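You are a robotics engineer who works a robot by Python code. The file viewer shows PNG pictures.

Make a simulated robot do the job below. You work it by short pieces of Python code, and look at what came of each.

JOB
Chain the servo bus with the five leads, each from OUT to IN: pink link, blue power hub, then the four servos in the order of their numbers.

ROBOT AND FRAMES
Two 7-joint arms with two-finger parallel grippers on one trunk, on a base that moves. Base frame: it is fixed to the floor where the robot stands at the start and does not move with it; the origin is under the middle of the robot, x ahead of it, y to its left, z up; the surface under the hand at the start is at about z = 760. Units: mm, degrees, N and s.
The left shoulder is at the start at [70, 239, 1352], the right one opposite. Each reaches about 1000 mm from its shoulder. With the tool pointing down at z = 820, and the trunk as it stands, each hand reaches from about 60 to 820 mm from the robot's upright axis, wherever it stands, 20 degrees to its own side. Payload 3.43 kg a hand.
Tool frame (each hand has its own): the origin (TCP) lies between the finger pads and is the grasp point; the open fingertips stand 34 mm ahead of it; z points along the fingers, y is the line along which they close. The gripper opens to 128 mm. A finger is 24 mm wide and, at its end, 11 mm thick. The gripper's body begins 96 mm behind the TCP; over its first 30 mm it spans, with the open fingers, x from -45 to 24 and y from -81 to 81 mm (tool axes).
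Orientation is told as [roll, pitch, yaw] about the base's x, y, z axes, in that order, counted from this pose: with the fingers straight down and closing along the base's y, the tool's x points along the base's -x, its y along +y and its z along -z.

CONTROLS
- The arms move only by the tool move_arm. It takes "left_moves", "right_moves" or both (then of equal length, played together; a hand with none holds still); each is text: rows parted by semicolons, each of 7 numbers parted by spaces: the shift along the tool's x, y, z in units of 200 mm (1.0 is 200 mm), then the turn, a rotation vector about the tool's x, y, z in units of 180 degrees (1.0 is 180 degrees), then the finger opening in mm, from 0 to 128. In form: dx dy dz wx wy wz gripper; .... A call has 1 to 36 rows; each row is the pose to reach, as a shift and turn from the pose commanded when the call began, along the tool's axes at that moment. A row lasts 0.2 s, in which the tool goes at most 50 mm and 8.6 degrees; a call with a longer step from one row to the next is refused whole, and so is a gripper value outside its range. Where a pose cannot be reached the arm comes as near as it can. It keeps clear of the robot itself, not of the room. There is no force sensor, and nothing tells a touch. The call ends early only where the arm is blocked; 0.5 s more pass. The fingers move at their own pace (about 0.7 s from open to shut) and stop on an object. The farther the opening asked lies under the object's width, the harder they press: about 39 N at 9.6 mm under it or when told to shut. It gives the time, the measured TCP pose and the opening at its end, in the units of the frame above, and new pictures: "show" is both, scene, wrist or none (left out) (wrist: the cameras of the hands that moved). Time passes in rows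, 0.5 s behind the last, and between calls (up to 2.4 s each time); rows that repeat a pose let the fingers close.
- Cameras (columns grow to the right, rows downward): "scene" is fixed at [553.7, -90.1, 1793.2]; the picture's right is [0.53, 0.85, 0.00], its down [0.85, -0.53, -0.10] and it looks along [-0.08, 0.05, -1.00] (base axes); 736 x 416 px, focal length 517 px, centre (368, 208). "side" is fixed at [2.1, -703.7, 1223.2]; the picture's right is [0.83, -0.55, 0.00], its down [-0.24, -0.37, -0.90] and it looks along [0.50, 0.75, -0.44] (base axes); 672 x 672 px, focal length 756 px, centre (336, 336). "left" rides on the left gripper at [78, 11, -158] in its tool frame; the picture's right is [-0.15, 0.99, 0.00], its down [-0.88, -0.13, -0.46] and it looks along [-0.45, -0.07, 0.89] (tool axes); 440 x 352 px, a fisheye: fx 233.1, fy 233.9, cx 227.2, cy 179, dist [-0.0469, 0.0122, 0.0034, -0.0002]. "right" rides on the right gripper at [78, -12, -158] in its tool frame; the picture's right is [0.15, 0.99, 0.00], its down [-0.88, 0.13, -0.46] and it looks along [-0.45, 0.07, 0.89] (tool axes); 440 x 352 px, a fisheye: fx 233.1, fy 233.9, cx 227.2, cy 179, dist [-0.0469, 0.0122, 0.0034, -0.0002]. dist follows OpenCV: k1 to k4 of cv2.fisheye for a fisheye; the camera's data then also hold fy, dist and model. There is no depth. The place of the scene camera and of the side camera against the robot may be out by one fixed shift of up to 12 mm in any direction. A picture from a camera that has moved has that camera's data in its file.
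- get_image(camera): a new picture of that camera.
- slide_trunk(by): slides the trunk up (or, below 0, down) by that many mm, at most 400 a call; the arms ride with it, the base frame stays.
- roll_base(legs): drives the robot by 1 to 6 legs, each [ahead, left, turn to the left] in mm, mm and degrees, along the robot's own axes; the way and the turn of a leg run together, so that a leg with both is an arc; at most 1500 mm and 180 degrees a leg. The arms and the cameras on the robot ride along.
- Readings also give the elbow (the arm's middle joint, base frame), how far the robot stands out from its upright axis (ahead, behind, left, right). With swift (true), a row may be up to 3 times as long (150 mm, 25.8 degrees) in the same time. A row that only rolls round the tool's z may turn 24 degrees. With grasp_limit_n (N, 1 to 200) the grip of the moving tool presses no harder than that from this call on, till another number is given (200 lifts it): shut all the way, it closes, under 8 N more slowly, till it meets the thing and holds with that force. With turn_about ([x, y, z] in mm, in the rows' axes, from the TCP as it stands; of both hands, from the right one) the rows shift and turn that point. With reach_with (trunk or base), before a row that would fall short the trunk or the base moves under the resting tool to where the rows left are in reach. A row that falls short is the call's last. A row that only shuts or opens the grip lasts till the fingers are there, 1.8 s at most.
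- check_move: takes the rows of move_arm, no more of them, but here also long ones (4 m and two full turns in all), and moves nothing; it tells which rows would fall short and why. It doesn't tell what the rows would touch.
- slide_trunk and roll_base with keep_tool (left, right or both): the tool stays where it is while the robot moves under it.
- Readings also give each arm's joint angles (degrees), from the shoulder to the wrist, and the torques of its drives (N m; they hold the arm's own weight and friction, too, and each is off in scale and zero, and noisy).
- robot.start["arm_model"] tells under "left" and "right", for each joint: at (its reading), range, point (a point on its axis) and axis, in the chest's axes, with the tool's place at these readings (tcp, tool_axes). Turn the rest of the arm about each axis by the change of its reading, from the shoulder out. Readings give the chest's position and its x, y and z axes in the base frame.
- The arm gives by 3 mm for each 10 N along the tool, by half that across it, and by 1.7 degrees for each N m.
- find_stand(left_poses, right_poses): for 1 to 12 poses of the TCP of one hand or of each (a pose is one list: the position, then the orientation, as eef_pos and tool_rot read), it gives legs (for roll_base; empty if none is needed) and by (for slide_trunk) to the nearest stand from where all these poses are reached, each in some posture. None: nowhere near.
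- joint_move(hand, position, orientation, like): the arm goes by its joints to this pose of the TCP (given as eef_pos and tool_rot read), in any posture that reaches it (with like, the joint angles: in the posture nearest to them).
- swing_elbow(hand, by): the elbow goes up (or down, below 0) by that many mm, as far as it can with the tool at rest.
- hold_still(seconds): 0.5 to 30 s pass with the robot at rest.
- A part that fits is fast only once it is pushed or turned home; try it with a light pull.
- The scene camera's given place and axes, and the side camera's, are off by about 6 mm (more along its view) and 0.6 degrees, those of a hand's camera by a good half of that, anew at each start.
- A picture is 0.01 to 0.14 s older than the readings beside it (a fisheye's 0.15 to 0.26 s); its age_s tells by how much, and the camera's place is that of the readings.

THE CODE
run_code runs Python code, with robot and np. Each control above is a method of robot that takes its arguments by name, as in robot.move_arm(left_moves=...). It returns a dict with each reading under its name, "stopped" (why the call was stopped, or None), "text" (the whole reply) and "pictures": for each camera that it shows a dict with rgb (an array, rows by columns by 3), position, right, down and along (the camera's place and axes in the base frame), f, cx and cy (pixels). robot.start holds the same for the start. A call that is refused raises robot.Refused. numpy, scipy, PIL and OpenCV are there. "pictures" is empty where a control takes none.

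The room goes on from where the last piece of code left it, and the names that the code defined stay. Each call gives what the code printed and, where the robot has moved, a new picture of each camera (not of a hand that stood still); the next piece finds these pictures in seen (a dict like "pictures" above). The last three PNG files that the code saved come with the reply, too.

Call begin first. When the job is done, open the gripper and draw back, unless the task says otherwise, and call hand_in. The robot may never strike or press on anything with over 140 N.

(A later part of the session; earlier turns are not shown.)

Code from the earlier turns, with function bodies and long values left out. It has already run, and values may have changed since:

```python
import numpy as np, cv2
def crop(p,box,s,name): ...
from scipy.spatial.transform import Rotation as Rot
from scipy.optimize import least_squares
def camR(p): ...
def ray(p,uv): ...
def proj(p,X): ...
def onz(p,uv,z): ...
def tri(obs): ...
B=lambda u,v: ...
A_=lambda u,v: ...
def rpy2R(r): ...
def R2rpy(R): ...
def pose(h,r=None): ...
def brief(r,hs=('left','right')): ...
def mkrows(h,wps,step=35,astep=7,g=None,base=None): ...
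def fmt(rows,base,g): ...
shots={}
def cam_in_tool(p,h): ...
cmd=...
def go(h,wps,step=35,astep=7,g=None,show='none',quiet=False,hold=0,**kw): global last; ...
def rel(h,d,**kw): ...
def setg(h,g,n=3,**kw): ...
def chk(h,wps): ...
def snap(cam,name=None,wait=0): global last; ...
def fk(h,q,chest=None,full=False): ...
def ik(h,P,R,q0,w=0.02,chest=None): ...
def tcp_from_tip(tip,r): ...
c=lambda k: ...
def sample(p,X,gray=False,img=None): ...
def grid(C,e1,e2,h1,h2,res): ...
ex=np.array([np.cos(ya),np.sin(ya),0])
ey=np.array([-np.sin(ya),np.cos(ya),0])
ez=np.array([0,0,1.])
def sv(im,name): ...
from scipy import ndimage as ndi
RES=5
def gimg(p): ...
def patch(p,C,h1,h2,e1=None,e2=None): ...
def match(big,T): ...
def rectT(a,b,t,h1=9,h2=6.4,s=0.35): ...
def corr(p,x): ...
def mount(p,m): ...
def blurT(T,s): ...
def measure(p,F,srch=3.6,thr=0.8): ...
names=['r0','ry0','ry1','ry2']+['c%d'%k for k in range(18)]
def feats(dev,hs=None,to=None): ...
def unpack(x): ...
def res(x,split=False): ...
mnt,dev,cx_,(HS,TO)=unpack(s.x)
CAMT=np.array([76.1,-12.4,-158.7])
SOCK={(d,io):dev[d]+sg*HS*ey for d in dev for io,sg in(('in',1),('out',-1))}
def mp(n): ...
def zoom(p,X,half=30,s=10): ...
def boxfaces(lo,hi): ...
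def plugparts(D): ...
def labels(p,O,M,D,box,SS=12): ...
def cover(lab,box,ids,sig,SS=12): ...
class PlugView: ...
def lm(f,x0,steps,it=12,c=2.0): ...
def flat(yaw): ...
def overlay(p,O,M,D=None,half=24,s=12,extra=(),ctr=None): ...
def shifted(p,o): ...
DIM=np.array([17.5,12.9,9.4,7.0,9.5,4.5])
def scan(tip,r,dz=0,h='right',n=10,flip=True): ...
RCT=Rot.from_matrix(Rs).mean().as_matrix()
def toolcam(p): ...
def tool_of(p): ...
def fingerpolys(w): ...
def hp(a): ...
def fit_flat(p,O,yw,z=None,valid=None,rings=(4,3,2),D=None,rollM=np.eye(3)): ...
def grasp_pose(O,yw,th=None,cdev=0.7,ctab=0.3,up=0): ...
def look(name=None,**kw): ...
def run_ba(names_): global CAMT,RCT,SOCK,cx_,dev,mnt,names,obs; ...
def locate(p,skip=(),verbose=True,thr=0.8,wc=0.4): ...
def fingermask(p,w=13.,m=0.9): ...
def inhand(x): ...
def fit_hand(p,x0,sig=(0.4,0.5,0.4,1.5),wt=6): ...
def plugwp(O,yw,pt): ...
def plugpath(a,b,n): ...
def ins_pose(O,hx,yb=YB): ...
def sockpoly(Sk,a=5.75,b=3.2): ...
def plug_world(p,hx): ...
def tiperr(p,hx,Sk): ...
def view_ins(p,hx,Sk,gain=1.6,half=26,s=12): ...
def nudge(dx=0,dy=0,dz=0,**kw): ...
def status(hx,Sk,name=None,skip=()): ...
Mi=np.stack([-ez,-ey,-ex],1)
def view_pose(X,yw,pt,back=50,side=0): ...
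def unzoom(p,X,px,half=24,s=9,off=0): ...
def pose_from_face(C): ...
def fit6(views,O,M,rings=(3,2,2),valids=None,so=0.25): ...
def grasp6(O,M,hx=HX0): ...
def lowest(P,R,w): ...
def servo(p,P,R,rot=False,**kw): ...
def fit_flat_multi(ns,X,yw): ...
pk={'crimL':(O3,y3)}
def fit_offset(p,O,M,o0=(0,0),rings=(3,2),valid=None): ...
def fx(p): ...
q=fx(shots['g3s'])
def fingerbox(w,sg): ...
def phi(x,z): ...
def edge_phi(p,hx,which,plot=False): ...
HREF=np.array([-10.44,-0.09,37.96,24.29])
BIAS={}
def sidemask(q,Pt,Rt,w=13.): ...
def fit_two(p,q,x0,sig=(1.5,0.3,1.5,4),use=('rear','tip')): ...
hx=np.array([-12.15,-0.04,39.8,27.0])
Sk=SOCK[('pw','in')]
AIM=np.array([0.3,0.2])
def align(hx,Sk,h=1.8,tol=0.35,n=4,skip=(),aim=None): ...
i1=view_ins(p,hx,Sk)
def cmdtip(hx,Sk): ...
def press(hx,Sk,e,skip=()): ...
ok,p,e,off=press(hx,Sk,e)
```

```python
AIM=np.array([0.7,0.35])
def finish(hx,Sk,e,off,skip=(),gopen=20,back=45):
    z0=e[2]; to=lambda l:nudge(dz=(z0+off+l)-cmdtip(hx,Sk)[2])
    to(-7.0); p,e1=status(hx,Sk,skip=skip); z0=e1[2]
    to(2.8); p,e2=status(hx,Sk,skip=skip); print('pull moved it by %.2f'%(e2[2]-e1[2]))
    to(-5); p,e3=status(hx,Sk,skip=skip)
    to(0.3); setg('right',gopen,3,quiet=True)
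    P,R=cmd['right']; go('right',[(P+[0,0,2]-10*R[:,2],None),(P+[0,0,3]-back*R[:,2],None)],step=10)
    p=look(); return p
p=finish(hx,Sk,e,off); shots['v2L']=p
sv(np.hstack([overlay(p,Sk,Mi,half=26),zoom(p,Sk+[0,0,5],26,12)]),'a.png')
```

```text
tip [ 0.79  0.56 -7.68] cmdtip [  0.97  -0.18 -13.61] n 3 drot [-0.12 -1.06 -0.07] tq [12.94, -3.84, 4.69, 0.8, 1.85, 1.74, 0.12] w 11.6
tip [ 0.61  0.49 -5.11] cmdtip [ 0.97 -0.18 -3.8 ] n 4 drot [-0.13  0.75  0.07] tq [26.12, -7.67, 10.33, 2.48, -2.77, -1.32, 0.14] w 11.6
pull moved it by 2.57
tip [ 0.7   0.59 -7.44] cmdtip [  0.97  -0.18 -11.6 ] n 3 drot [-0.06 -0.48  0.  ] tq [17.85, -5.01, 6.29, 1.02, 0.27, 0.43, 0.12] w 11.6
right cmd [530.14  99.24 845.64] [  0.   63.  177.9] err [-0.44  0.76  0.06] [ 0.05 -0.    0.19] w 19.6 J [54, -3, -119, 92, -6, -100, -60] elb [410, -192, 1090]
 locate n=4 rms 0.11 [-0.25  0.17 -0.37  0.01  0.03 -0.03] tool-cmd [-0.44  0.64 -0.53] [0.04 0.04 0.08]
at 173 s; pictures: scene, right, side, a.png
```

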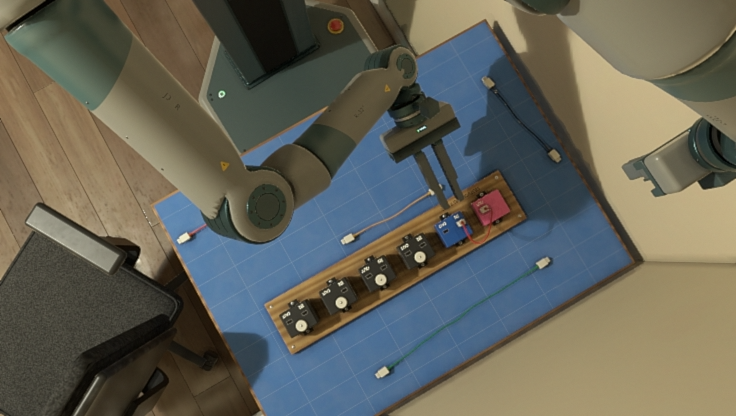

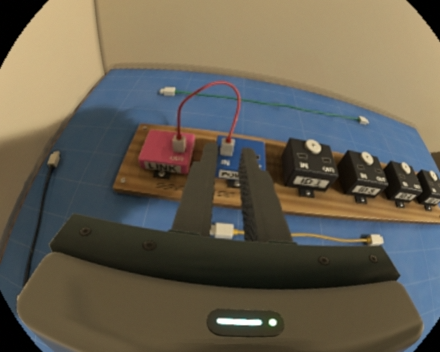

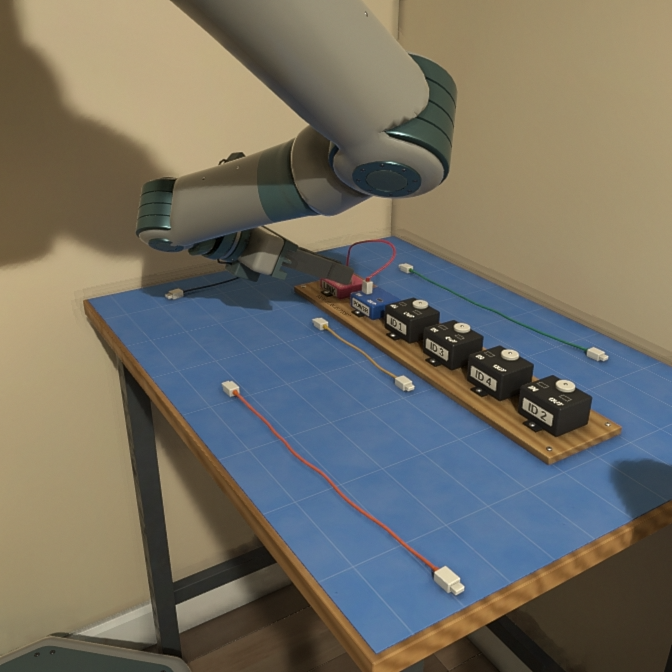

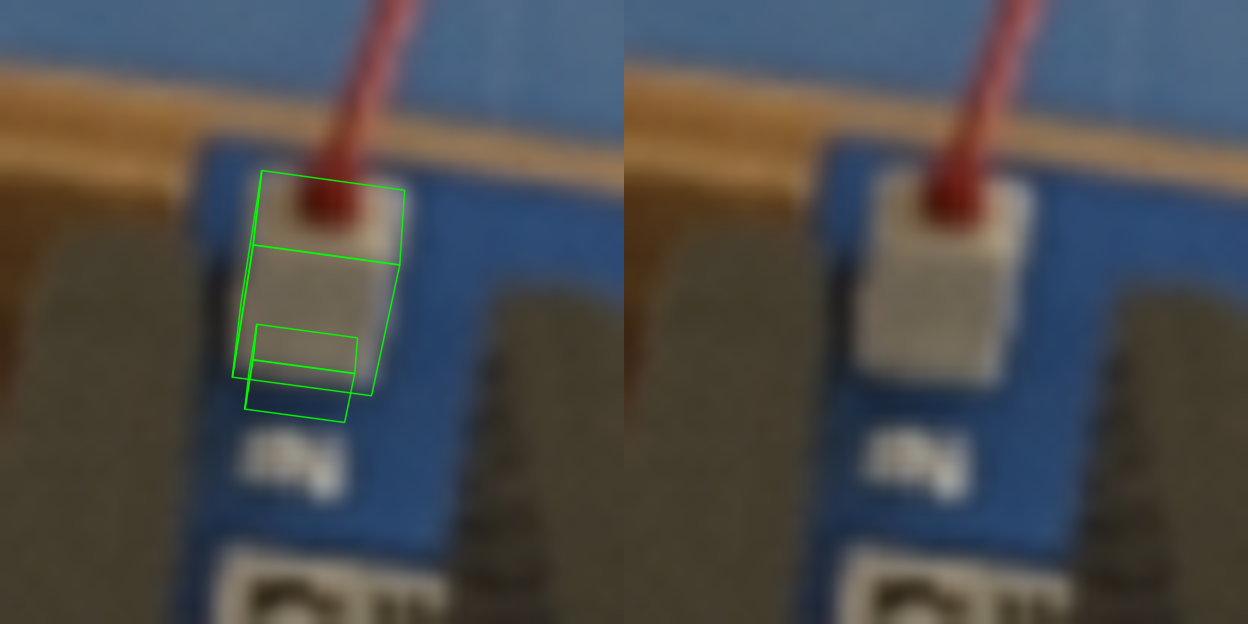

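```python
LABH={'link':10,'pw':12,'1':19,'3':19,'4':19,'2':19}
rows=[]
for d,ns in [('link',['c10','c1','v1L','v2L','i1L']),('pw',['c10','c9','v1L','i1L','w0L']),('1',['c10','c9','v1L','v2L','w0L']),('3',['c8','c9','c10','v2L','w0L']),('4',['c8','c7','c9','c5','v2L']),('2',['c7','c8','c5','c9','v2L'])]:
    C=dev[d]-22*ex-LABH[d]*ez
    rows.append(np.hstack([sample(shots[n] if n.endswith('L') else mp(n),grid(C,-ey,-ez,32,20,5)) for n in ns]))
sv(np.vstack(rows),'a.png')
```

```text
at 173 s; pictures: a.png
```

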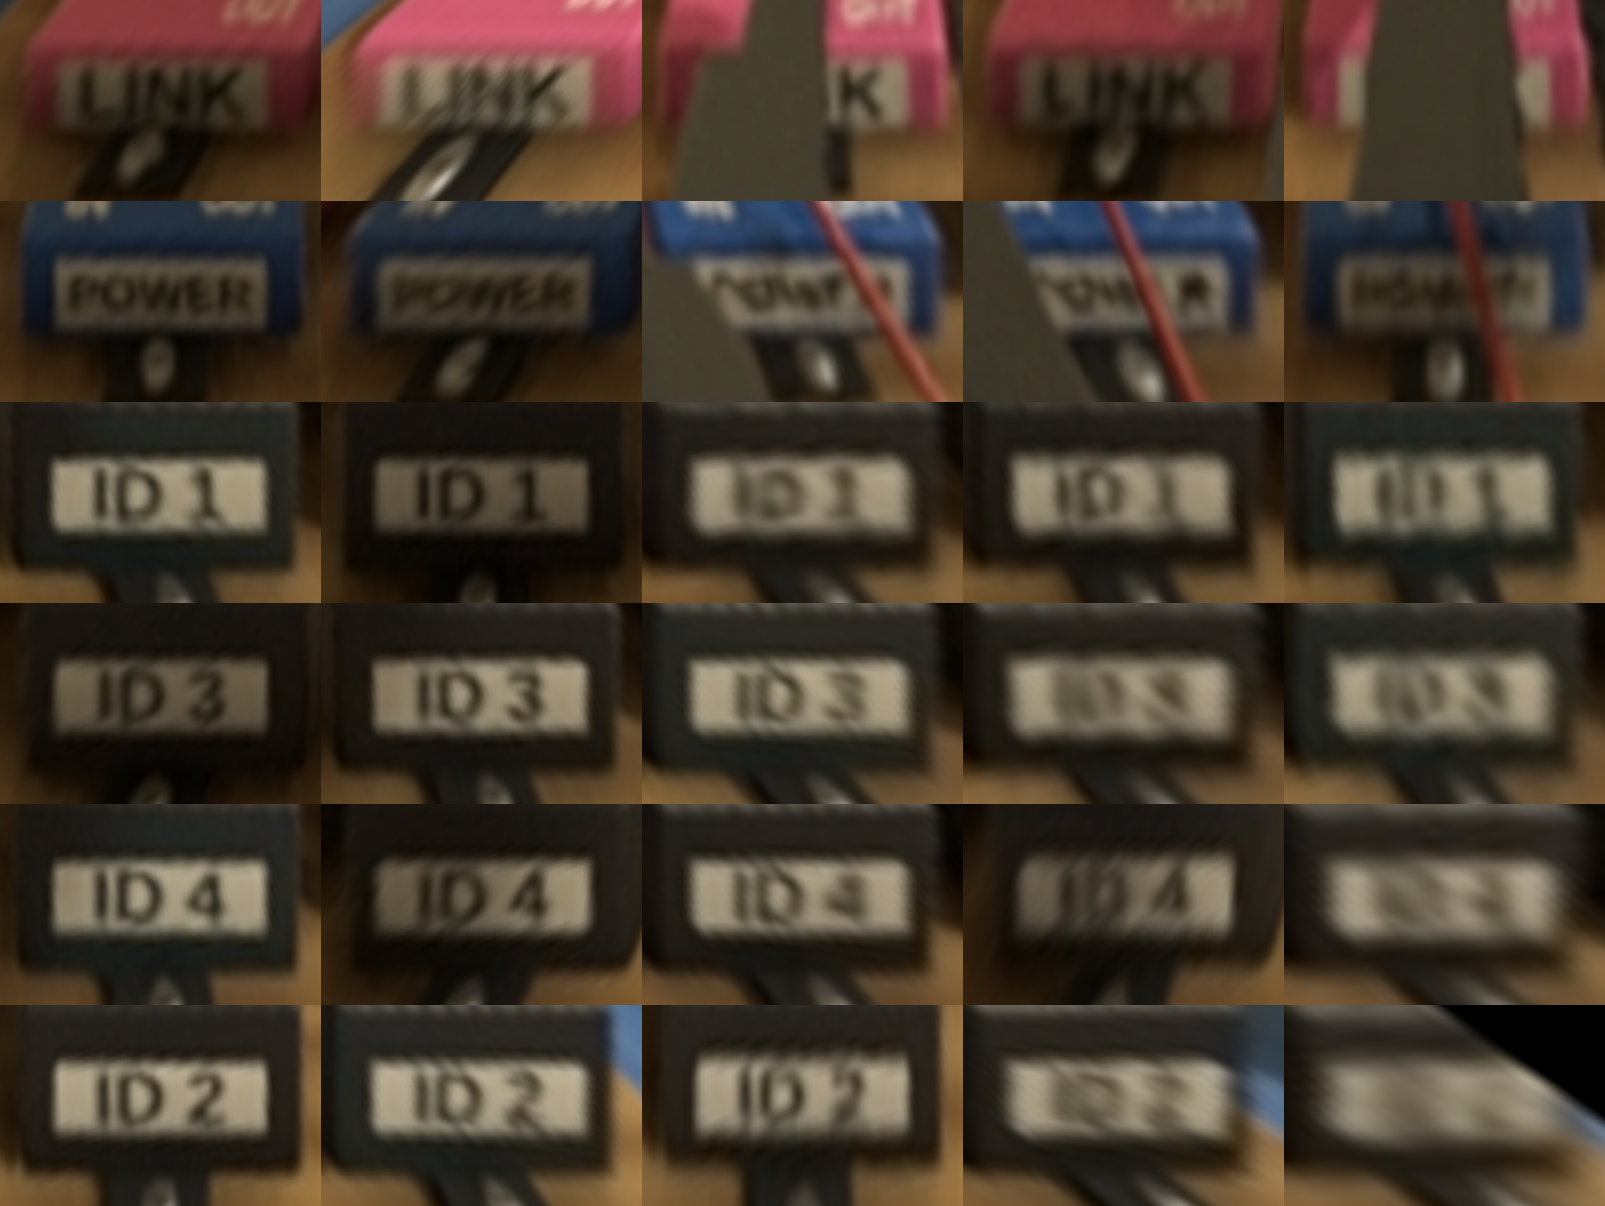

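```python
from scipy.special import erf
def labT(s,h1=24.6,h2=10.4):
    g=grid([0,0,0],[1,0,0],[0,1,0],h1,h2,RES); bx=lambda x,w:0.5*(erf((x+w)/s/1.414)-erf((x-w)/s/1.414))
    return (bx(g[...,0],21.3)*bx(g[...,1],7.5)*(1-0.3*bx(g[...,0],12.5)*bx(g[...,1],5))).astype(np.float32)
def meas_label(p,X,srch=3,thr=0.9):
    uv=proj(p,X); v=X-p['position']
    if not(14<uv[0]<426 and 10<uv[1]<222) or v@p['along']<0 or v@ex<20: return None
    J=np.stack([proj(p,X+ez)-uv,proj(p,X+ey)-uv]); mmpp=1/np.linalg.svd(J)[1].min()
    if mmpp>2.3: return None
    T=labT(0.55*mmpp); big=patch(p,X,(T.shape[1]-1)/2/RES+srch,(T.shape[0]-1)/2/RES+srch,-ey,-ez)
    o,s=match(big,T)
    if o is None or s<thr: return None
    return proj(p,X-o[0]*ey-o[1]*ez),s
LAB={}
for d in '1342':
    X=dev[d]-22*ex-18*ez; ob=[]
    for p in [mp(n) for n in names]+[shots[n] for n in('h3L','g2L','w0L','w1L')]:
        m=meas_label(p,X)
        if m: ob.append((p,m[0]))
    Xl,e=tri(ob); dd=Xl-dev[d]; LAB[d]=np.array([dd@ex,dd@ey,dd[2]]); print(d,len(ob),LAB[d],np.std(e,0))
LO=np.mean(list(LAB.values()),0)
def fingerzone(p,w):
    t=toolcam(p); lab=np.zeros((352,440),np.uint8)
    V=np.array([[x,y,z] for x in(-12,12) for y,z in((-w/2-12,35),(w/2+12,35),(-w/2-20,-10),(w/2+20,-10),(-w/2-20,-96),(w/2+20,-96))],float)
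    if w<35: cv2.fillConvexPoly(lab,cv2.convexHull(np.round(proj(t,V)).astype(np.int32)),1)
    else:
        for sg in(-1,1):
            V=np.array([[x,sg*y,z] for x in(-12,12) for y,z in((w/2,35),(w/2+12,35),(w/2+20,-10),(w/2,-96),(w/2+20,-96))],float)
            cv2.fillConvexPoly(lab,cv2.convexHull(np.round(proj(t,V)).astype(np.int32)),1)
    return lab>0
def locate(p,skip=(),verbose=True,thr=0.85,wc=0.4):
    q=mount(p,mnt); x0=np.zeros(6)
    for (P,R),w in((p['tcp'],(1-wc)/2),(p['cmd'],wc)):
        x0+=w*np.r_[P+R@CAMT-q['position'],np.degrees(Rot.from_matrix(R@RCT@camR(q).T).as_rotvec())]
    q=corr(q,x0); fz=fingerzone(p,p['w'])
    def clear(X,h):
        uv=np.round(proj(q,np.array([X+i*h*ey for i in(-1,0,1)]))).astype(int)
        return not fz[uv[:,1].clip(0,351),uv[:,0].clip(0,439)].any()
    F={k:v for k,v in feats(dev).items() if k not in skip and k[:2] not in skip and clear(v,10)}
    FL={(d,'lab','l'):dev[d]+LO[0]*ex+LO[1]*ey+LO[2]*ez for d in '1342'}; FL={k:v for k,v in FL.items() if clear(v,24) and k[:2] not in skip}
    x=np.zeros(6); r=np.zeros(1); AL={**F,**FL}
    for it in range(2):
        qq=corr(q,x); o=measure(qq,F,srch=4 if it==0 else 1.6,thr=thr)
        for k,X in FL.items():
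            m=meas_label(qq,X,3 if it==0 else 1.6)
            if m: o[k]=m
        ks=list(o)
        if not ks: break
        A=np.array([AL[k] for k in ks]); U=np.array([o[k][0] for k in ks])
        s=least_squares(lambda x:np.r_[((proj(corr(q,x),A)-U)/0.08).ravel(),x[:3]/0.5,x[3:]/0.07],x,loss='soft_l1',f_scale=1.5); x=s.x; r=(proj(corr(q,x),A)-U)
    q=corr(q,x); q['nf']=len(ks); q['ks']=ks; q['rms']=np.sqrt(np.mean(r**2))
    if verbose: print(' locate n=%d rms %.2f'%(len(ks),q['rms']),x,'tool-cmd',tool_of(q)[0]-p['cmd'][0],np.degrees(Rot.from_matrix(tool_of(q)[1]@p['cmd'][1].T).as_rotvec()))
    return q
def seat(p,k,ret=False):
    Sk=SOCK[k]; x=np.zeros(2)
    for it in range(2):
        v=PlugView(p,Sk+x[0]*ez+x[1]*ey,Mi,DIM*[1,1,1,0.01,1,1],ring=2)
        x,r,H=lm(lambda x:v.resid(Sk+x[0]*ez+x[1]*ey,Mi,DIM*[1,1,1,0.01,1,1]),x,[.3,.3])
    return x
for n in('i2','i3'): p=locate(shots[n],wc=0); print(tiperr(p,HREF,SOCK[('link','out')]),p['ks'])
p=look('v2'); print(p['ks'])
print('dz,dy link',seat(p,('link','out')),'pw',seat(p,('pw','in')))
p1=locate(shots['v1']); print(seat(p1,('link','out')))
q=fx(snap('side')); print('side',seat(q,('link','out')),seat(q,('pw','in')))
sv(np.hstack([overlay(p,SOCK[('link','out')],Mi,half=22),overlay(p,Sk,Mi,half=22),overlay(q,Sk,Mi,half=22)]),'a.png')
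```

```text
1 3 [-21.5    0.09 -17.96] [0.04 0.06]
3 4 [-21.58   0.04 -17.97] [0.11 0.03]
4 5 [-21.59   0.02 -17.94] [0.03 0.01]
2 7 [-21.49   0.05 -18.14] [0.03 0.04]
 locate n=2 rms 0.05 [-0.43  0.58 -0.1   0.    0.03  0.02] tool-cmd [ 0.05  0.03 -0.66] [-0.28 -0.16  0.  ]
[ 0.35 -0.74  3.46] [('pw', 'out', 't'), ('1', 'in', 't')]
 locate n=2 rms 0.03 [-0.93  0.63 -0.6   0.04  0.06 -0.  ] tool-cmd [-0.28  0.93  0.19] [-0.09  0.41  0.11]
[-0.36  0.89  1.84] [('pw', 'out', 't'), ('1', 'in', 't')]
 locate n=3 rms 0.04 [-0.45  0.14 -0.25  0.01  0.05 -0.01] tool-cmd [-0.65  0.69 -0.44] [0.05 0.05 0.1 ]
[('1', 'in', 't'), ('1', 'out', 't'), ('1', 'lab', 'l')]
dz,dy link [0.6  0.39] pw [ 0.78 -0.13]
 locate n=2 rms 0.03 [-0.71  0.58 -0.52  0.06  0.07 -0.02] tool-cmd [-0.93  0.7  -1.04] [ 0.01  0.14 -0.05]
[ 0.01 -0.52]
side [-0.9   2.06] [0.44 0.32]
at 173 s; pictures: scene, side, a.png
```

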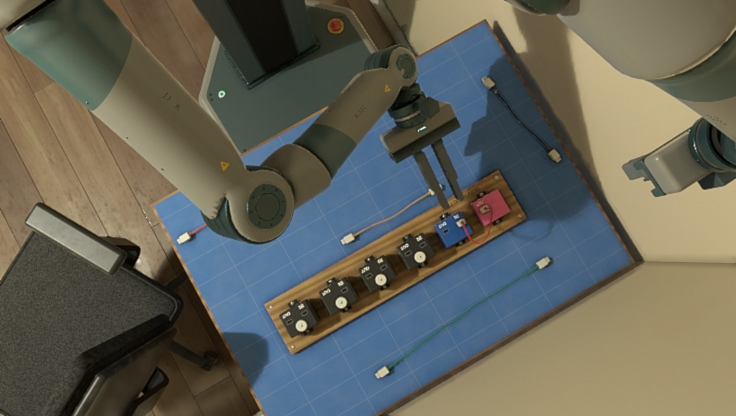

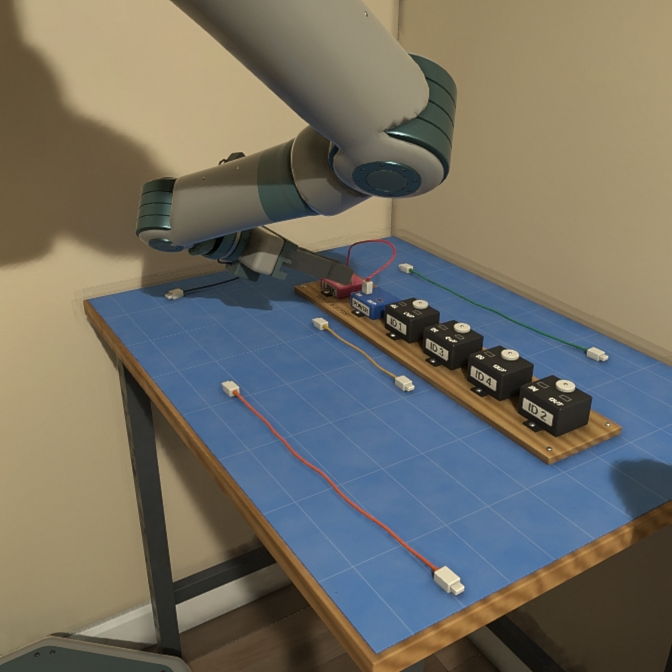

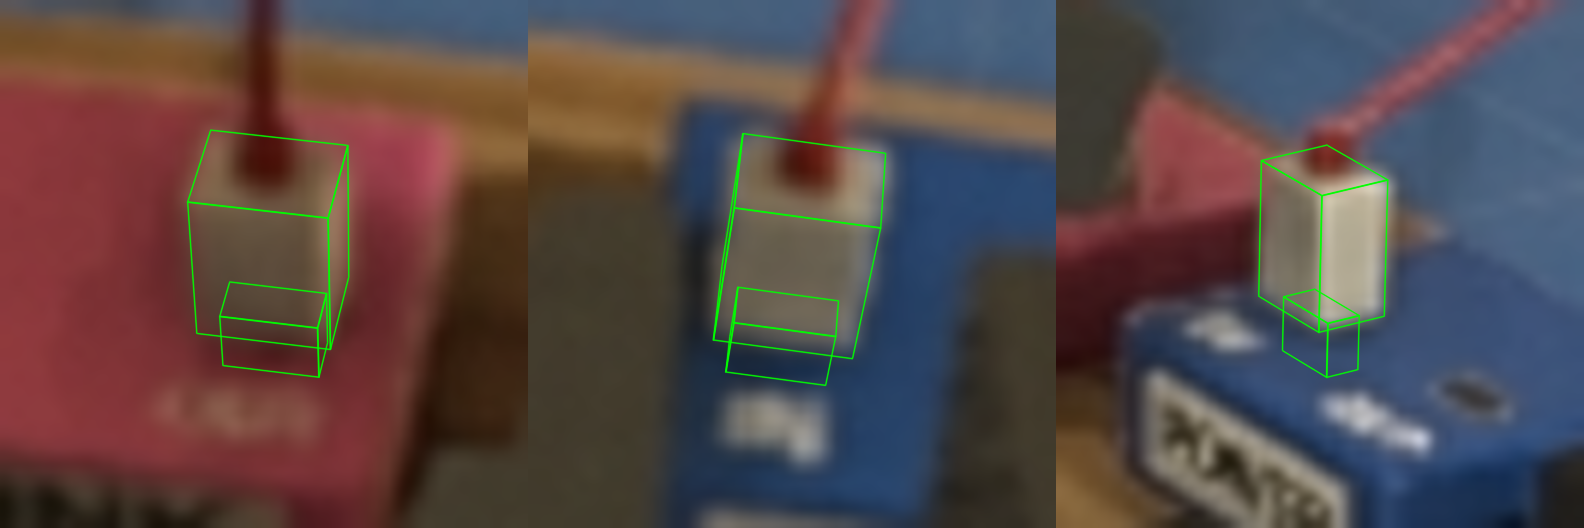

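```python
meas_label.__defaults__=(3,0.85); locate.__defaults__=((),True,0.8,0.4)
def pick_flat(O,yw,tag,th=24.,gy=None,hover=True,gopen=26,cdev=0.9,ctab=0.3):
    gyaw=lambda y:y if gy is None else gy
    if hover:
        P,R=grasp_pose(O,gyaw(yw),th,up=35); go('right',[(P,R)],g=gopen+6,step=25)
        p=look(tag+'a'); O,yw,e=fit_flat(p,O,yw); print('plug',O,yw,e)
    P,R=grasp_pose(O,gyaw(yw),th,cdev=cdev,up=4); servo(p,P,R,g=gopen,step=10)
    p=look(tag+'b'); O,yw,e=fit_flat(p,O,yw,rings=(3,2)); print('plug',O,yw,e)
    P,R=grasp_pose(O,gyaw(yw),th,cdev=cdev,ctab=ctab); servo(p,P,R,g=gopen-4,step=3)
    p=look(tag+'c'); O,yw,e=fit_flat(p,O,yw,rings=(2,)); Pt,Rt=tool_of(p)
    P,R=grasp_pose(O,gyaw(yw),th,cdev=cdev,ctab=ctab); print('plug',O,yw,e,'target-tool',P-Pt)
    i1=overlay(p,O,flat(yw),half=24,extra=[Pt+np.array(F)@Rt.T for F in fingerpolys(gopen-2)])
    if np.linalg.norm(P-Pt)>3: sv(i1,'a.png'); raise RuntimeError('off')
    servo(p,P,R,g=17,hold=2,quiet=True); setg('right',0,4)
    p=look(tag+'d'); Pt,Rt=tool_of(p); Mh=Rt.T@flat(gyaw(yw)); h0=np.r_[Rt.T@(O-Pt),np.degrees(np.arctan2(Mh[2,0],-Mh[0,0]))]; h0[1]=-0.05; print('hand prior',h0)
    rel('right',(0,0,25),step=8,quiet=True)
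    p=look(tag+'e'); h=fit_two(p,None,h0,sig=(0.6,0.2,0.4,0.7))
    O_,M_=inhand(h); i2=overlay(toolcam(p),O_,M_,half=24); q=fx(snap('side',tag+'s')); i3=overlay(q,*plug_world(p,h),half=24)
    sv(np.hstack([i1,i2,i3]),'a.png'); return h
O,yw=pk['yelL']
P,R=grasp_pose(O,yw,up=70)
wp=[plugwp((520,95,850),178,30),plugwp((505,95,850),130,0),(P,R)]; chk('right',wp)
go('right',wp,g=32)
hx=pick_flat(O,yw,'y1')
```

```text
every row is in reach
right cmd [516.67  76.46 866.74] [ -0.   -24.    87.25] err [ 0.23 -0.26  0.26] [-0.09  0.19  0.03] w 31.5 J [36, 12, -58, 97, 48, -84, -24] elb [337, -302, 1022]
right cmd [516.67  76.46 831.74] [  0.   -24.    87.25] err [-0.97  1.04 -0.44] [0.01 0.27 0.07] w 31.5 J [34, 12, -59, 93, 46, -80, -27] elb [325, -302, 1010]
 locate n=7 rms 0.13 [-0.78  0.34 -0.27  0.01  0.07  0.02] tool-cmd [-1.78  1.14 -0.31] [-0.11  0.21  0.  ]
plug [518.23 102.18 765.4 ] 89.45156949504958 0.5955099391861843
right cmd [519.76  75.35 801.05] [ -0.   -24.    89.45] err [-0.26  0.45 -0.35] [ 0.01  0.46 -0.05] w 25.4 J [34, 12, -60, 88, 47, -76, -32] elb [319, -296, 1008]
 locate n=7 rms 0.08 [-0.63  0.3  -0.54  0.01  0.12 -0.01] tool-cmd [-1.33  0.84 -0.47] [ 0.02  0.34 -0.08]
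plug [518.27 102.28 765.4 ] 88.59258270980831 0.5784049816708217
right cmd [518.96  75.76 797.21] [  0.   -24.    88.59] err [-0.16  1.24  0.09] [-0.09  0.28  0.33] w 21.7 J [34, 11, -60, 88, 47, -76, -32] elb [318, -296, 1008]
 locate n=7 rms 0.10 [-0.01  0.45 -0.52 -0.01  0.11  0.04] tool-cmd [-0.82  0.9  -0.48] [-0.03  0.29  0.2 ]
plug [518.36 102.36 765.4 ] 88.71031570226505 0.5794667708076108 target-tool [-0.35  0.02  0.01]
right cmd [518.61  75.78 797.22] [  0.   -24.    88.71] err [-0.21  1.52  0.08] [-0.09  0.55  0.13] w 11.8 J [34, 11, -60, 88, 47, -76, -32] elb [318, -296, 1008]
 locate n=7 rms 0.11 [-0.17  0.57 -0.52  0.    0.1   0.02] tool-cmd [-0.95  1.17 -0.37] [-0.01  0.4   0.09]
hand prior [-10.45  -0.05  39.06  23.98]
 locate n=7 rms 0.14 [-0.45  0.74 -0.09  0.03  0.07  0.04] tool-cmd [-1.37  1.06 -0.9 ] [-0.05  0.29  0.03]
fit_two [-10.93  -0.05  38.98  23.99   0.     0.  ] edges {'rear': array([-19.54, -19.52,  32.85]), 'tip': array([-25.5 , -25.44,  72.67])} [ 0.09  0.16 -0.79  0.   -0.21  0.01  0.    0.  ]
at 187 s; pictures: scene, right, side, a.png
```

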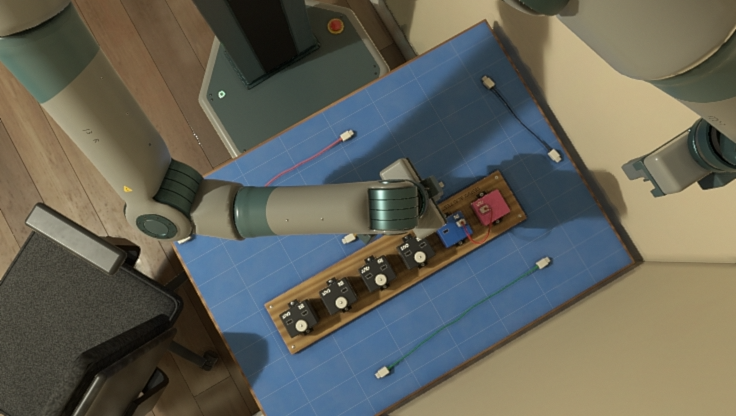

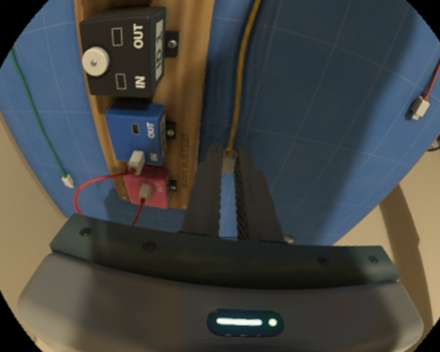

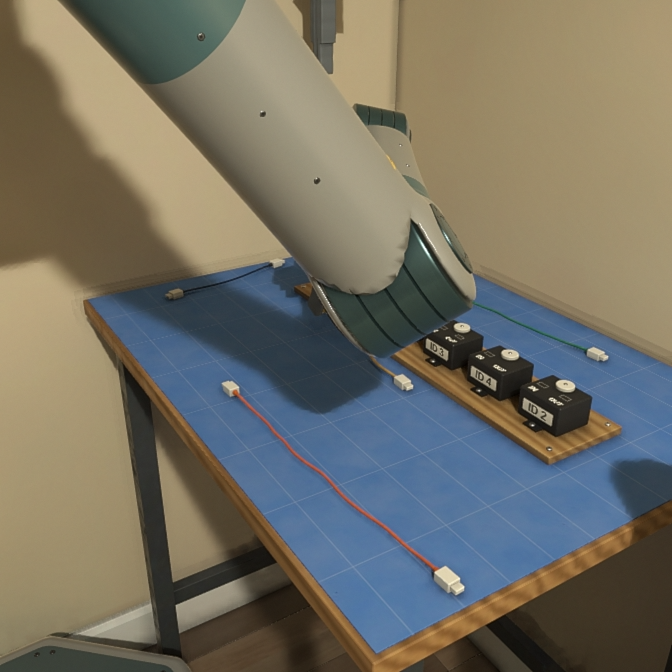

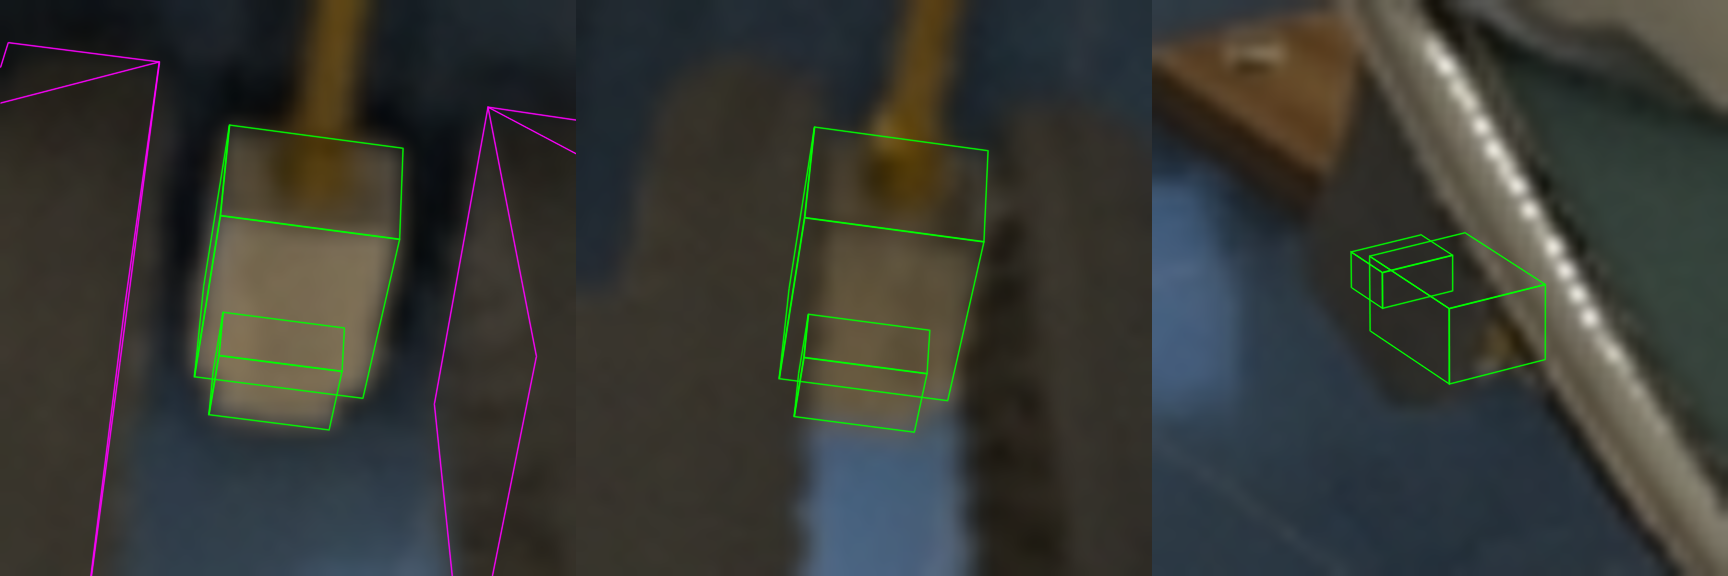

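```python
def plugnow(): 
    P,R=cmd['right']; r=R2rpy(R); return np.r_[P+R@hx[:3],r[2]%360,r[1]]
a=plugnow(); b=(505,75,815,130,-8); c_=(495,60,820,178,10)
go('right',plugpath(a,b,3)+plugpath(b,c_,3),astep=6)
def two_view(tag,hx,sig=(0.8,0.2,0.8,1.5),use=('rear','tip')):
    p=look(tag); q=fx(snap('side',tag+'s')); h=fit_two(p,q,hx,sig=sig,use=use); O,M=plug_world(p,h)
    sv(np.hstack([overlay(q,O,M,half=22,s=14),overlay(p,O,M,half=22,s=14)]),'a.png'); return h
h=two_view('y1f',hx)
```

```text
right cmd [498.99  59.81 860.28] [  0.  10. 178.] err [-0.99  0.39  0.02] [ 0.11  0.3  -0.28] w 11.8 J [56, 9, -89, 99, 46, -91, -88] elb [425, -273, 1109]
 locate n=8 rms 0.08 [-1.32  0.8  -0.56  0.04  0.05 -0.07] tool-cmd [-2.11  1.12 -0.65] [ 0.17  0.23 -0.25]
fit_two [-11.22  -0.08  38.9   24.02  -0.04  -0.03] edges {'rear': array([-19.64, -19.6 ,  66.24]), 'tip': array([-25.55, -25.52,  80.37])} [ 0.52 -0.55 -0.37 -0.17 -0.1   0.02 -0.19 -0.16]
at 192 s; pictures: scene, right, side, a.png
```

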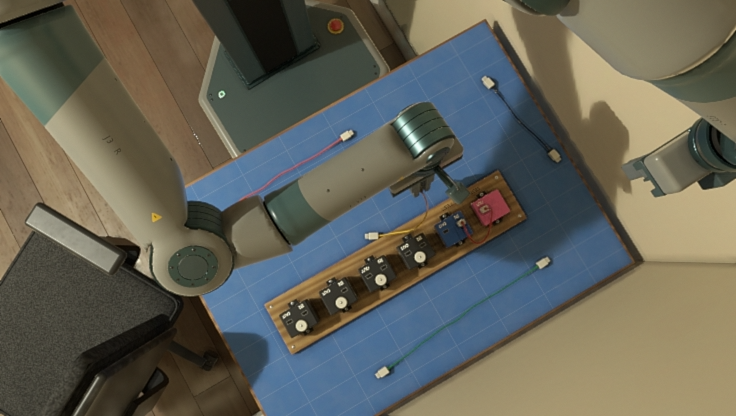

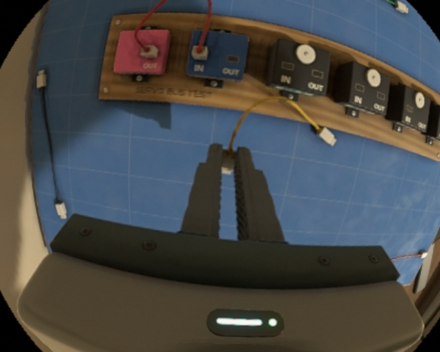

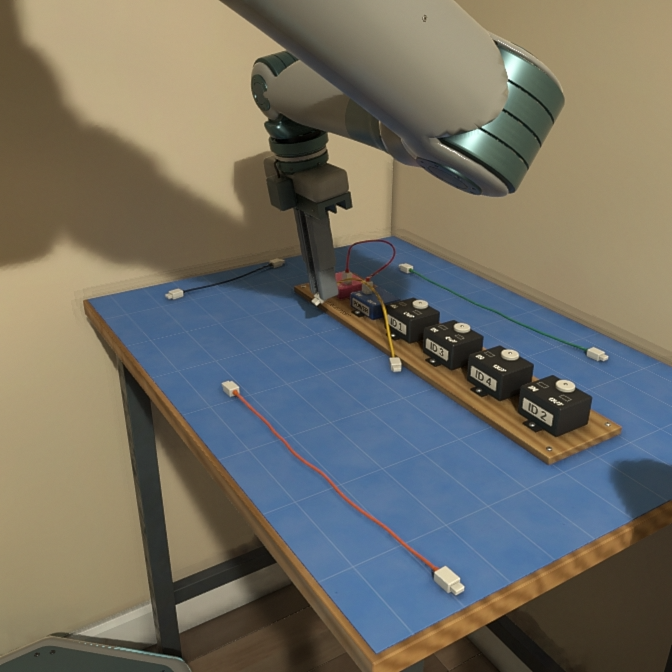

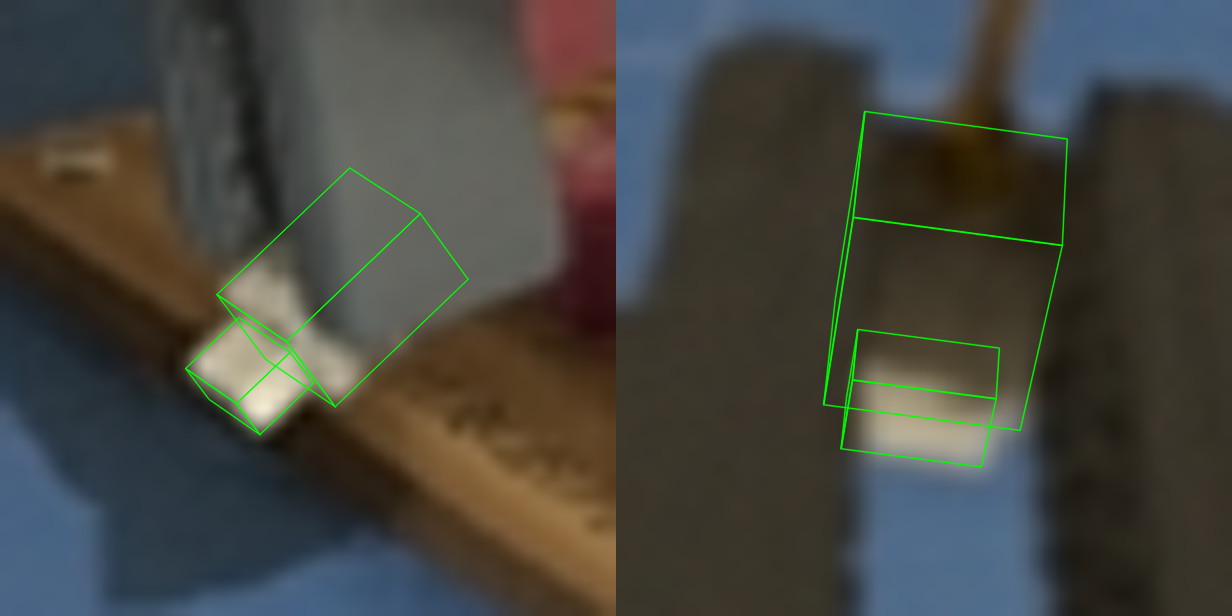

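```python
hx=h; Sk=SOCK[('pw','out')]
go('right',plugpath(plugnow(),(555,62,822,177.9,90-hx[3]),4)+[ins_pose(Sk+[0,0,7+14],hx)],step=15,astep=6)
p,e=status(hx,Sk); i1=view_ins(p,hx,Sk)
p,e=align(hx,Sk)
sv(np.hstack([i1,view_ins(p,hx,Sk),overlay(fx(snap('side')),*plug_world(p,hx),half=26,extra=[sockpoly(Sk)])]),'a.png')
```

```text
right cmd [567.05  65.93 839.69] [  0.    65.98 177.9 ] err [-1.95 -0.23 -0.79] [-0.03  0.29  0.01] w 11.8 J [51, 3, -114, 91, -14, -96, -65] elb [400, -232, 1075]
tip [-1.76  0.3  13.2 ] cmdtip [ 0.  0. 14.] n 4 drot [0.03 0.24 0.02] tq [19.75, -4.7, 7.69, 3.46, -1.02, -0.55, 0.09] w 11.8
tip [-1.77  0.26 13.22] cmdtip [ 0.  0. 14.] n 4 drot [0.03 0.24 0.01] tq [19.79, -5.68, 7.8, 3.46, -1.05, -0.48, 0.1] w 11.8
tip [1.08 0.83 2.74] cmdtip [2.47 0.09 2.58] n 4 drot [-0.    0.27  0.03] tq [19.68, -4.9, 7.85, 3.17, -1.1, -0.54, 0.14] w 11.8
tip [0.67 0.7  1.7 ] cmdtip [ 2.17 -0.29  1.64] n 4 drot [0.04 0.22 0.05] tq [19.73, -5.67, 7.76, 2.96, -1.05, -0.57, 0.13] w 11.8
tip [1.03 0.17 1.68] cmdtip [ 2.19 -0.58  1.74] n 4 drot [ 0.04  0.28 -0.01] tq [19.95, -5.08, 7.84, 3.14, -1.01, -0.56, 0.16] w 11.8
at 200 s; pictures: scene, right, side, a.png
```

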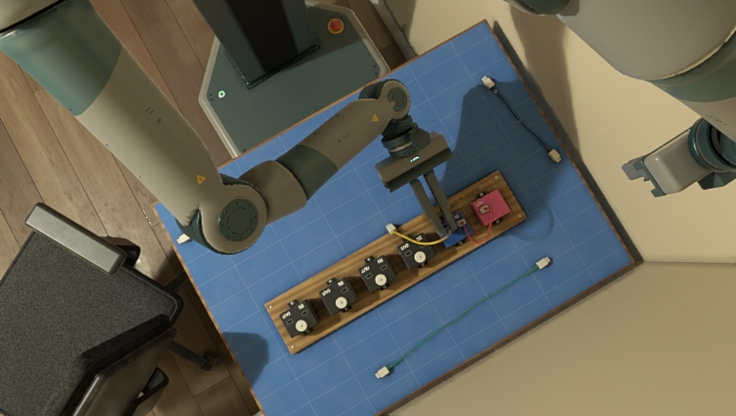

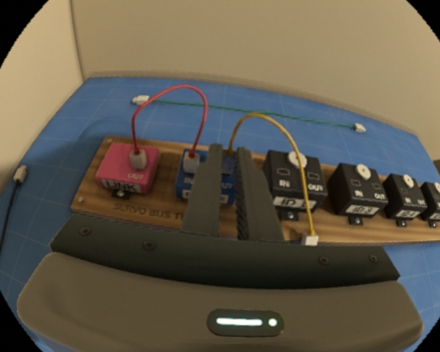

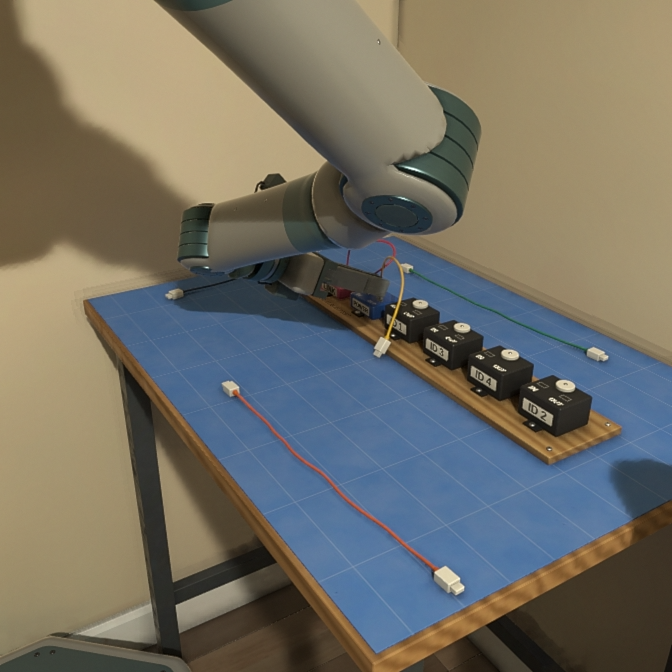

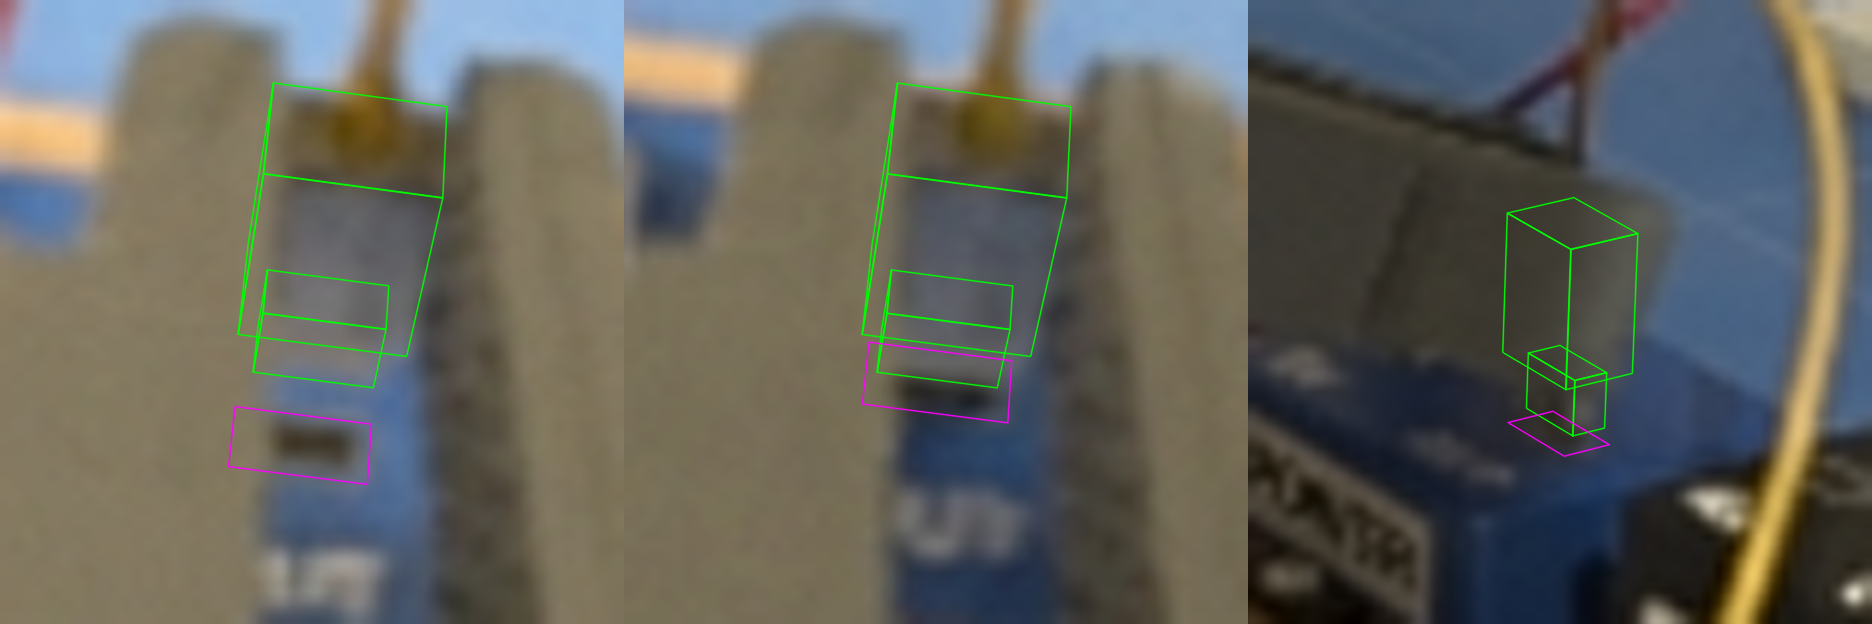

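```python
nudge(dx=-0.3)
ok,p,e,off=press(hx,Sk,e)
if ok:
    p=finish(hx,Sk,e,off); print(seat(p,('pw','out')),seat(p,('pw','in')))
    sv(np.hstack([overlay(p,Sk,Mi,half=26),zoom(p,Sk+[0,0,5],26,12)]),'a.png')
else: sv(view_ins(p,hx,Sk),'a.png')
```

```text
tip [ 0.86 -0.08  0.83] cmdtip [ 1.89 -0.58  0.14] n 4 drot [0.06 0.03 0.08] tq [18.08, -5.82, 7.38, 3.63, -0.61, -0.43, 0.09] w 11.8
tip [ 1.06 -0.11 -0.8 ] cmdtip [ 1.89 -0.58 -1.46] n 4 drot [ 0.09 -0.04  0.09] tq [17.49, -5.73, 6.72, 3.26, -0.33, -0.28, 0.16] w 11.8
tip [ 0.99  0.03 -1.72] cmdtip [ 1.89 -0.58 -3.06] n 4 drot [ 0.09 -0.26  0.04] tq [15.86, -4.9, 6.03, 3.27, 0.18, 0.04, 0.13] w 11.8
tip [ 1.04  0.22 -2.86] cmdtip [ 1.89 -0.58 -4.66] n 4 drot [ 0.01 -0.21 -0.01] tq [15.99, -5.39, 6.01, 2.8, 0.19, 0.36, 0.16] w 11.8
tip [ 0.97  0.41 -3.7 ] cmdtip [ 1.89 -0.58 -6.26] n 4 drot [ 0.11 -0.46 -0.01] tq [14.52, -4.35, 5.4, 3.02, 0.89, 0.46, 0.14] w 11.8
tip [ 0.97  0.44 -5.46] cmdtip [ 1.89 -0.58 -7.86] n 4 drot [ 0.07 -0.29 -0.01] tq [15.6, -4.03, 5.78, 2.83, 0.49, 0.34, 0.17] w 11.8
tip [ 0.91  0.49 -7.31] cmdtip [ 1.89 -0.58 -9.46] n 4 drot [ 0.13 -0.32  0.04] tq [14.71, -4.43, 5.45, 3.12, 0.57, 0.29, 0.17] w 11.8
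tip [ 0.95  0.52 -7.53] cmdtip [  1.89  -0.58 -11.06] n 4 drot [ 0.06 -0.5  -0.13] tq [13.76, -4.74, 5.03, 2.37, 1.16, 1.07, 0.1] w 11.8
tip [ 0.99  0.53 -7.6 ] cmdtip [  1.89  -0.58 -12.66] n 4 drot [ 0.09 -0.62 -0.11] tq [13.14, -4.03, 5.09, 2.12, 1.58, 1.31, 0.18] w 11.8
tip [ 1.06  0.55 -7.65] cmdtip [  1.89  -0.58 -14.26] n 5 drot [ 0.01 -1.17 -0.26] tq [10.33, -4.14, 3.52, 2.05, 2.52, 1.98, 0.22] w 11.8
depth -7.651756869489304 load 6.672144610370879
tip [ 1.07  0.58 -7.7 ] cmdtip [  1.89  -0.58 -14.59] n 4 drot [ 0.   -1.17 -0.27] tq [10.46, -3.72, 3.41, 2.15, 2.5, 2.0, 0.14] w 11.8
tip [ 0.86  0.56 -7.48] cmdtip [ 1.89 -0.58 -4.84] n 4 drot [-0.03  0.66 -0.01] tq [22.99, -7.65, 9.57, 4.11, -2.26, -0.88, 0.14] w 11.8
pull moved it by 0.22
tip [ 0.98  0.63 -7.49] cmdtip [  1.89  -0.58 -12.64] n 4 drot [ 0.13 -0.53 -0.06] tq [14.8, -3.96, 5.1, 1.47, 0.84, 0.75, 0.17] w 11.8
right cmd [527.84  66.79 839.67] [  0.    65.98 177.9 ] err [ 0.16 -0.59 -1.47] [-0.17 -0.11  0.23] w 19.9 J [50, 2, -116, 94, -15, -101, -64] elb [391, -228, 1064]
 locate n=4 rms 0.09 [-0.13  0.38 -0.61 -0.02  0.04  0.04] tool-cmd [-0.3  -0.04 -1.33] [-0.11  0.02  0.17]
[ 0.6  -0.35] [1.68 0.2 ]
at 220 s; pictures: scene, right, side, a.png
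```

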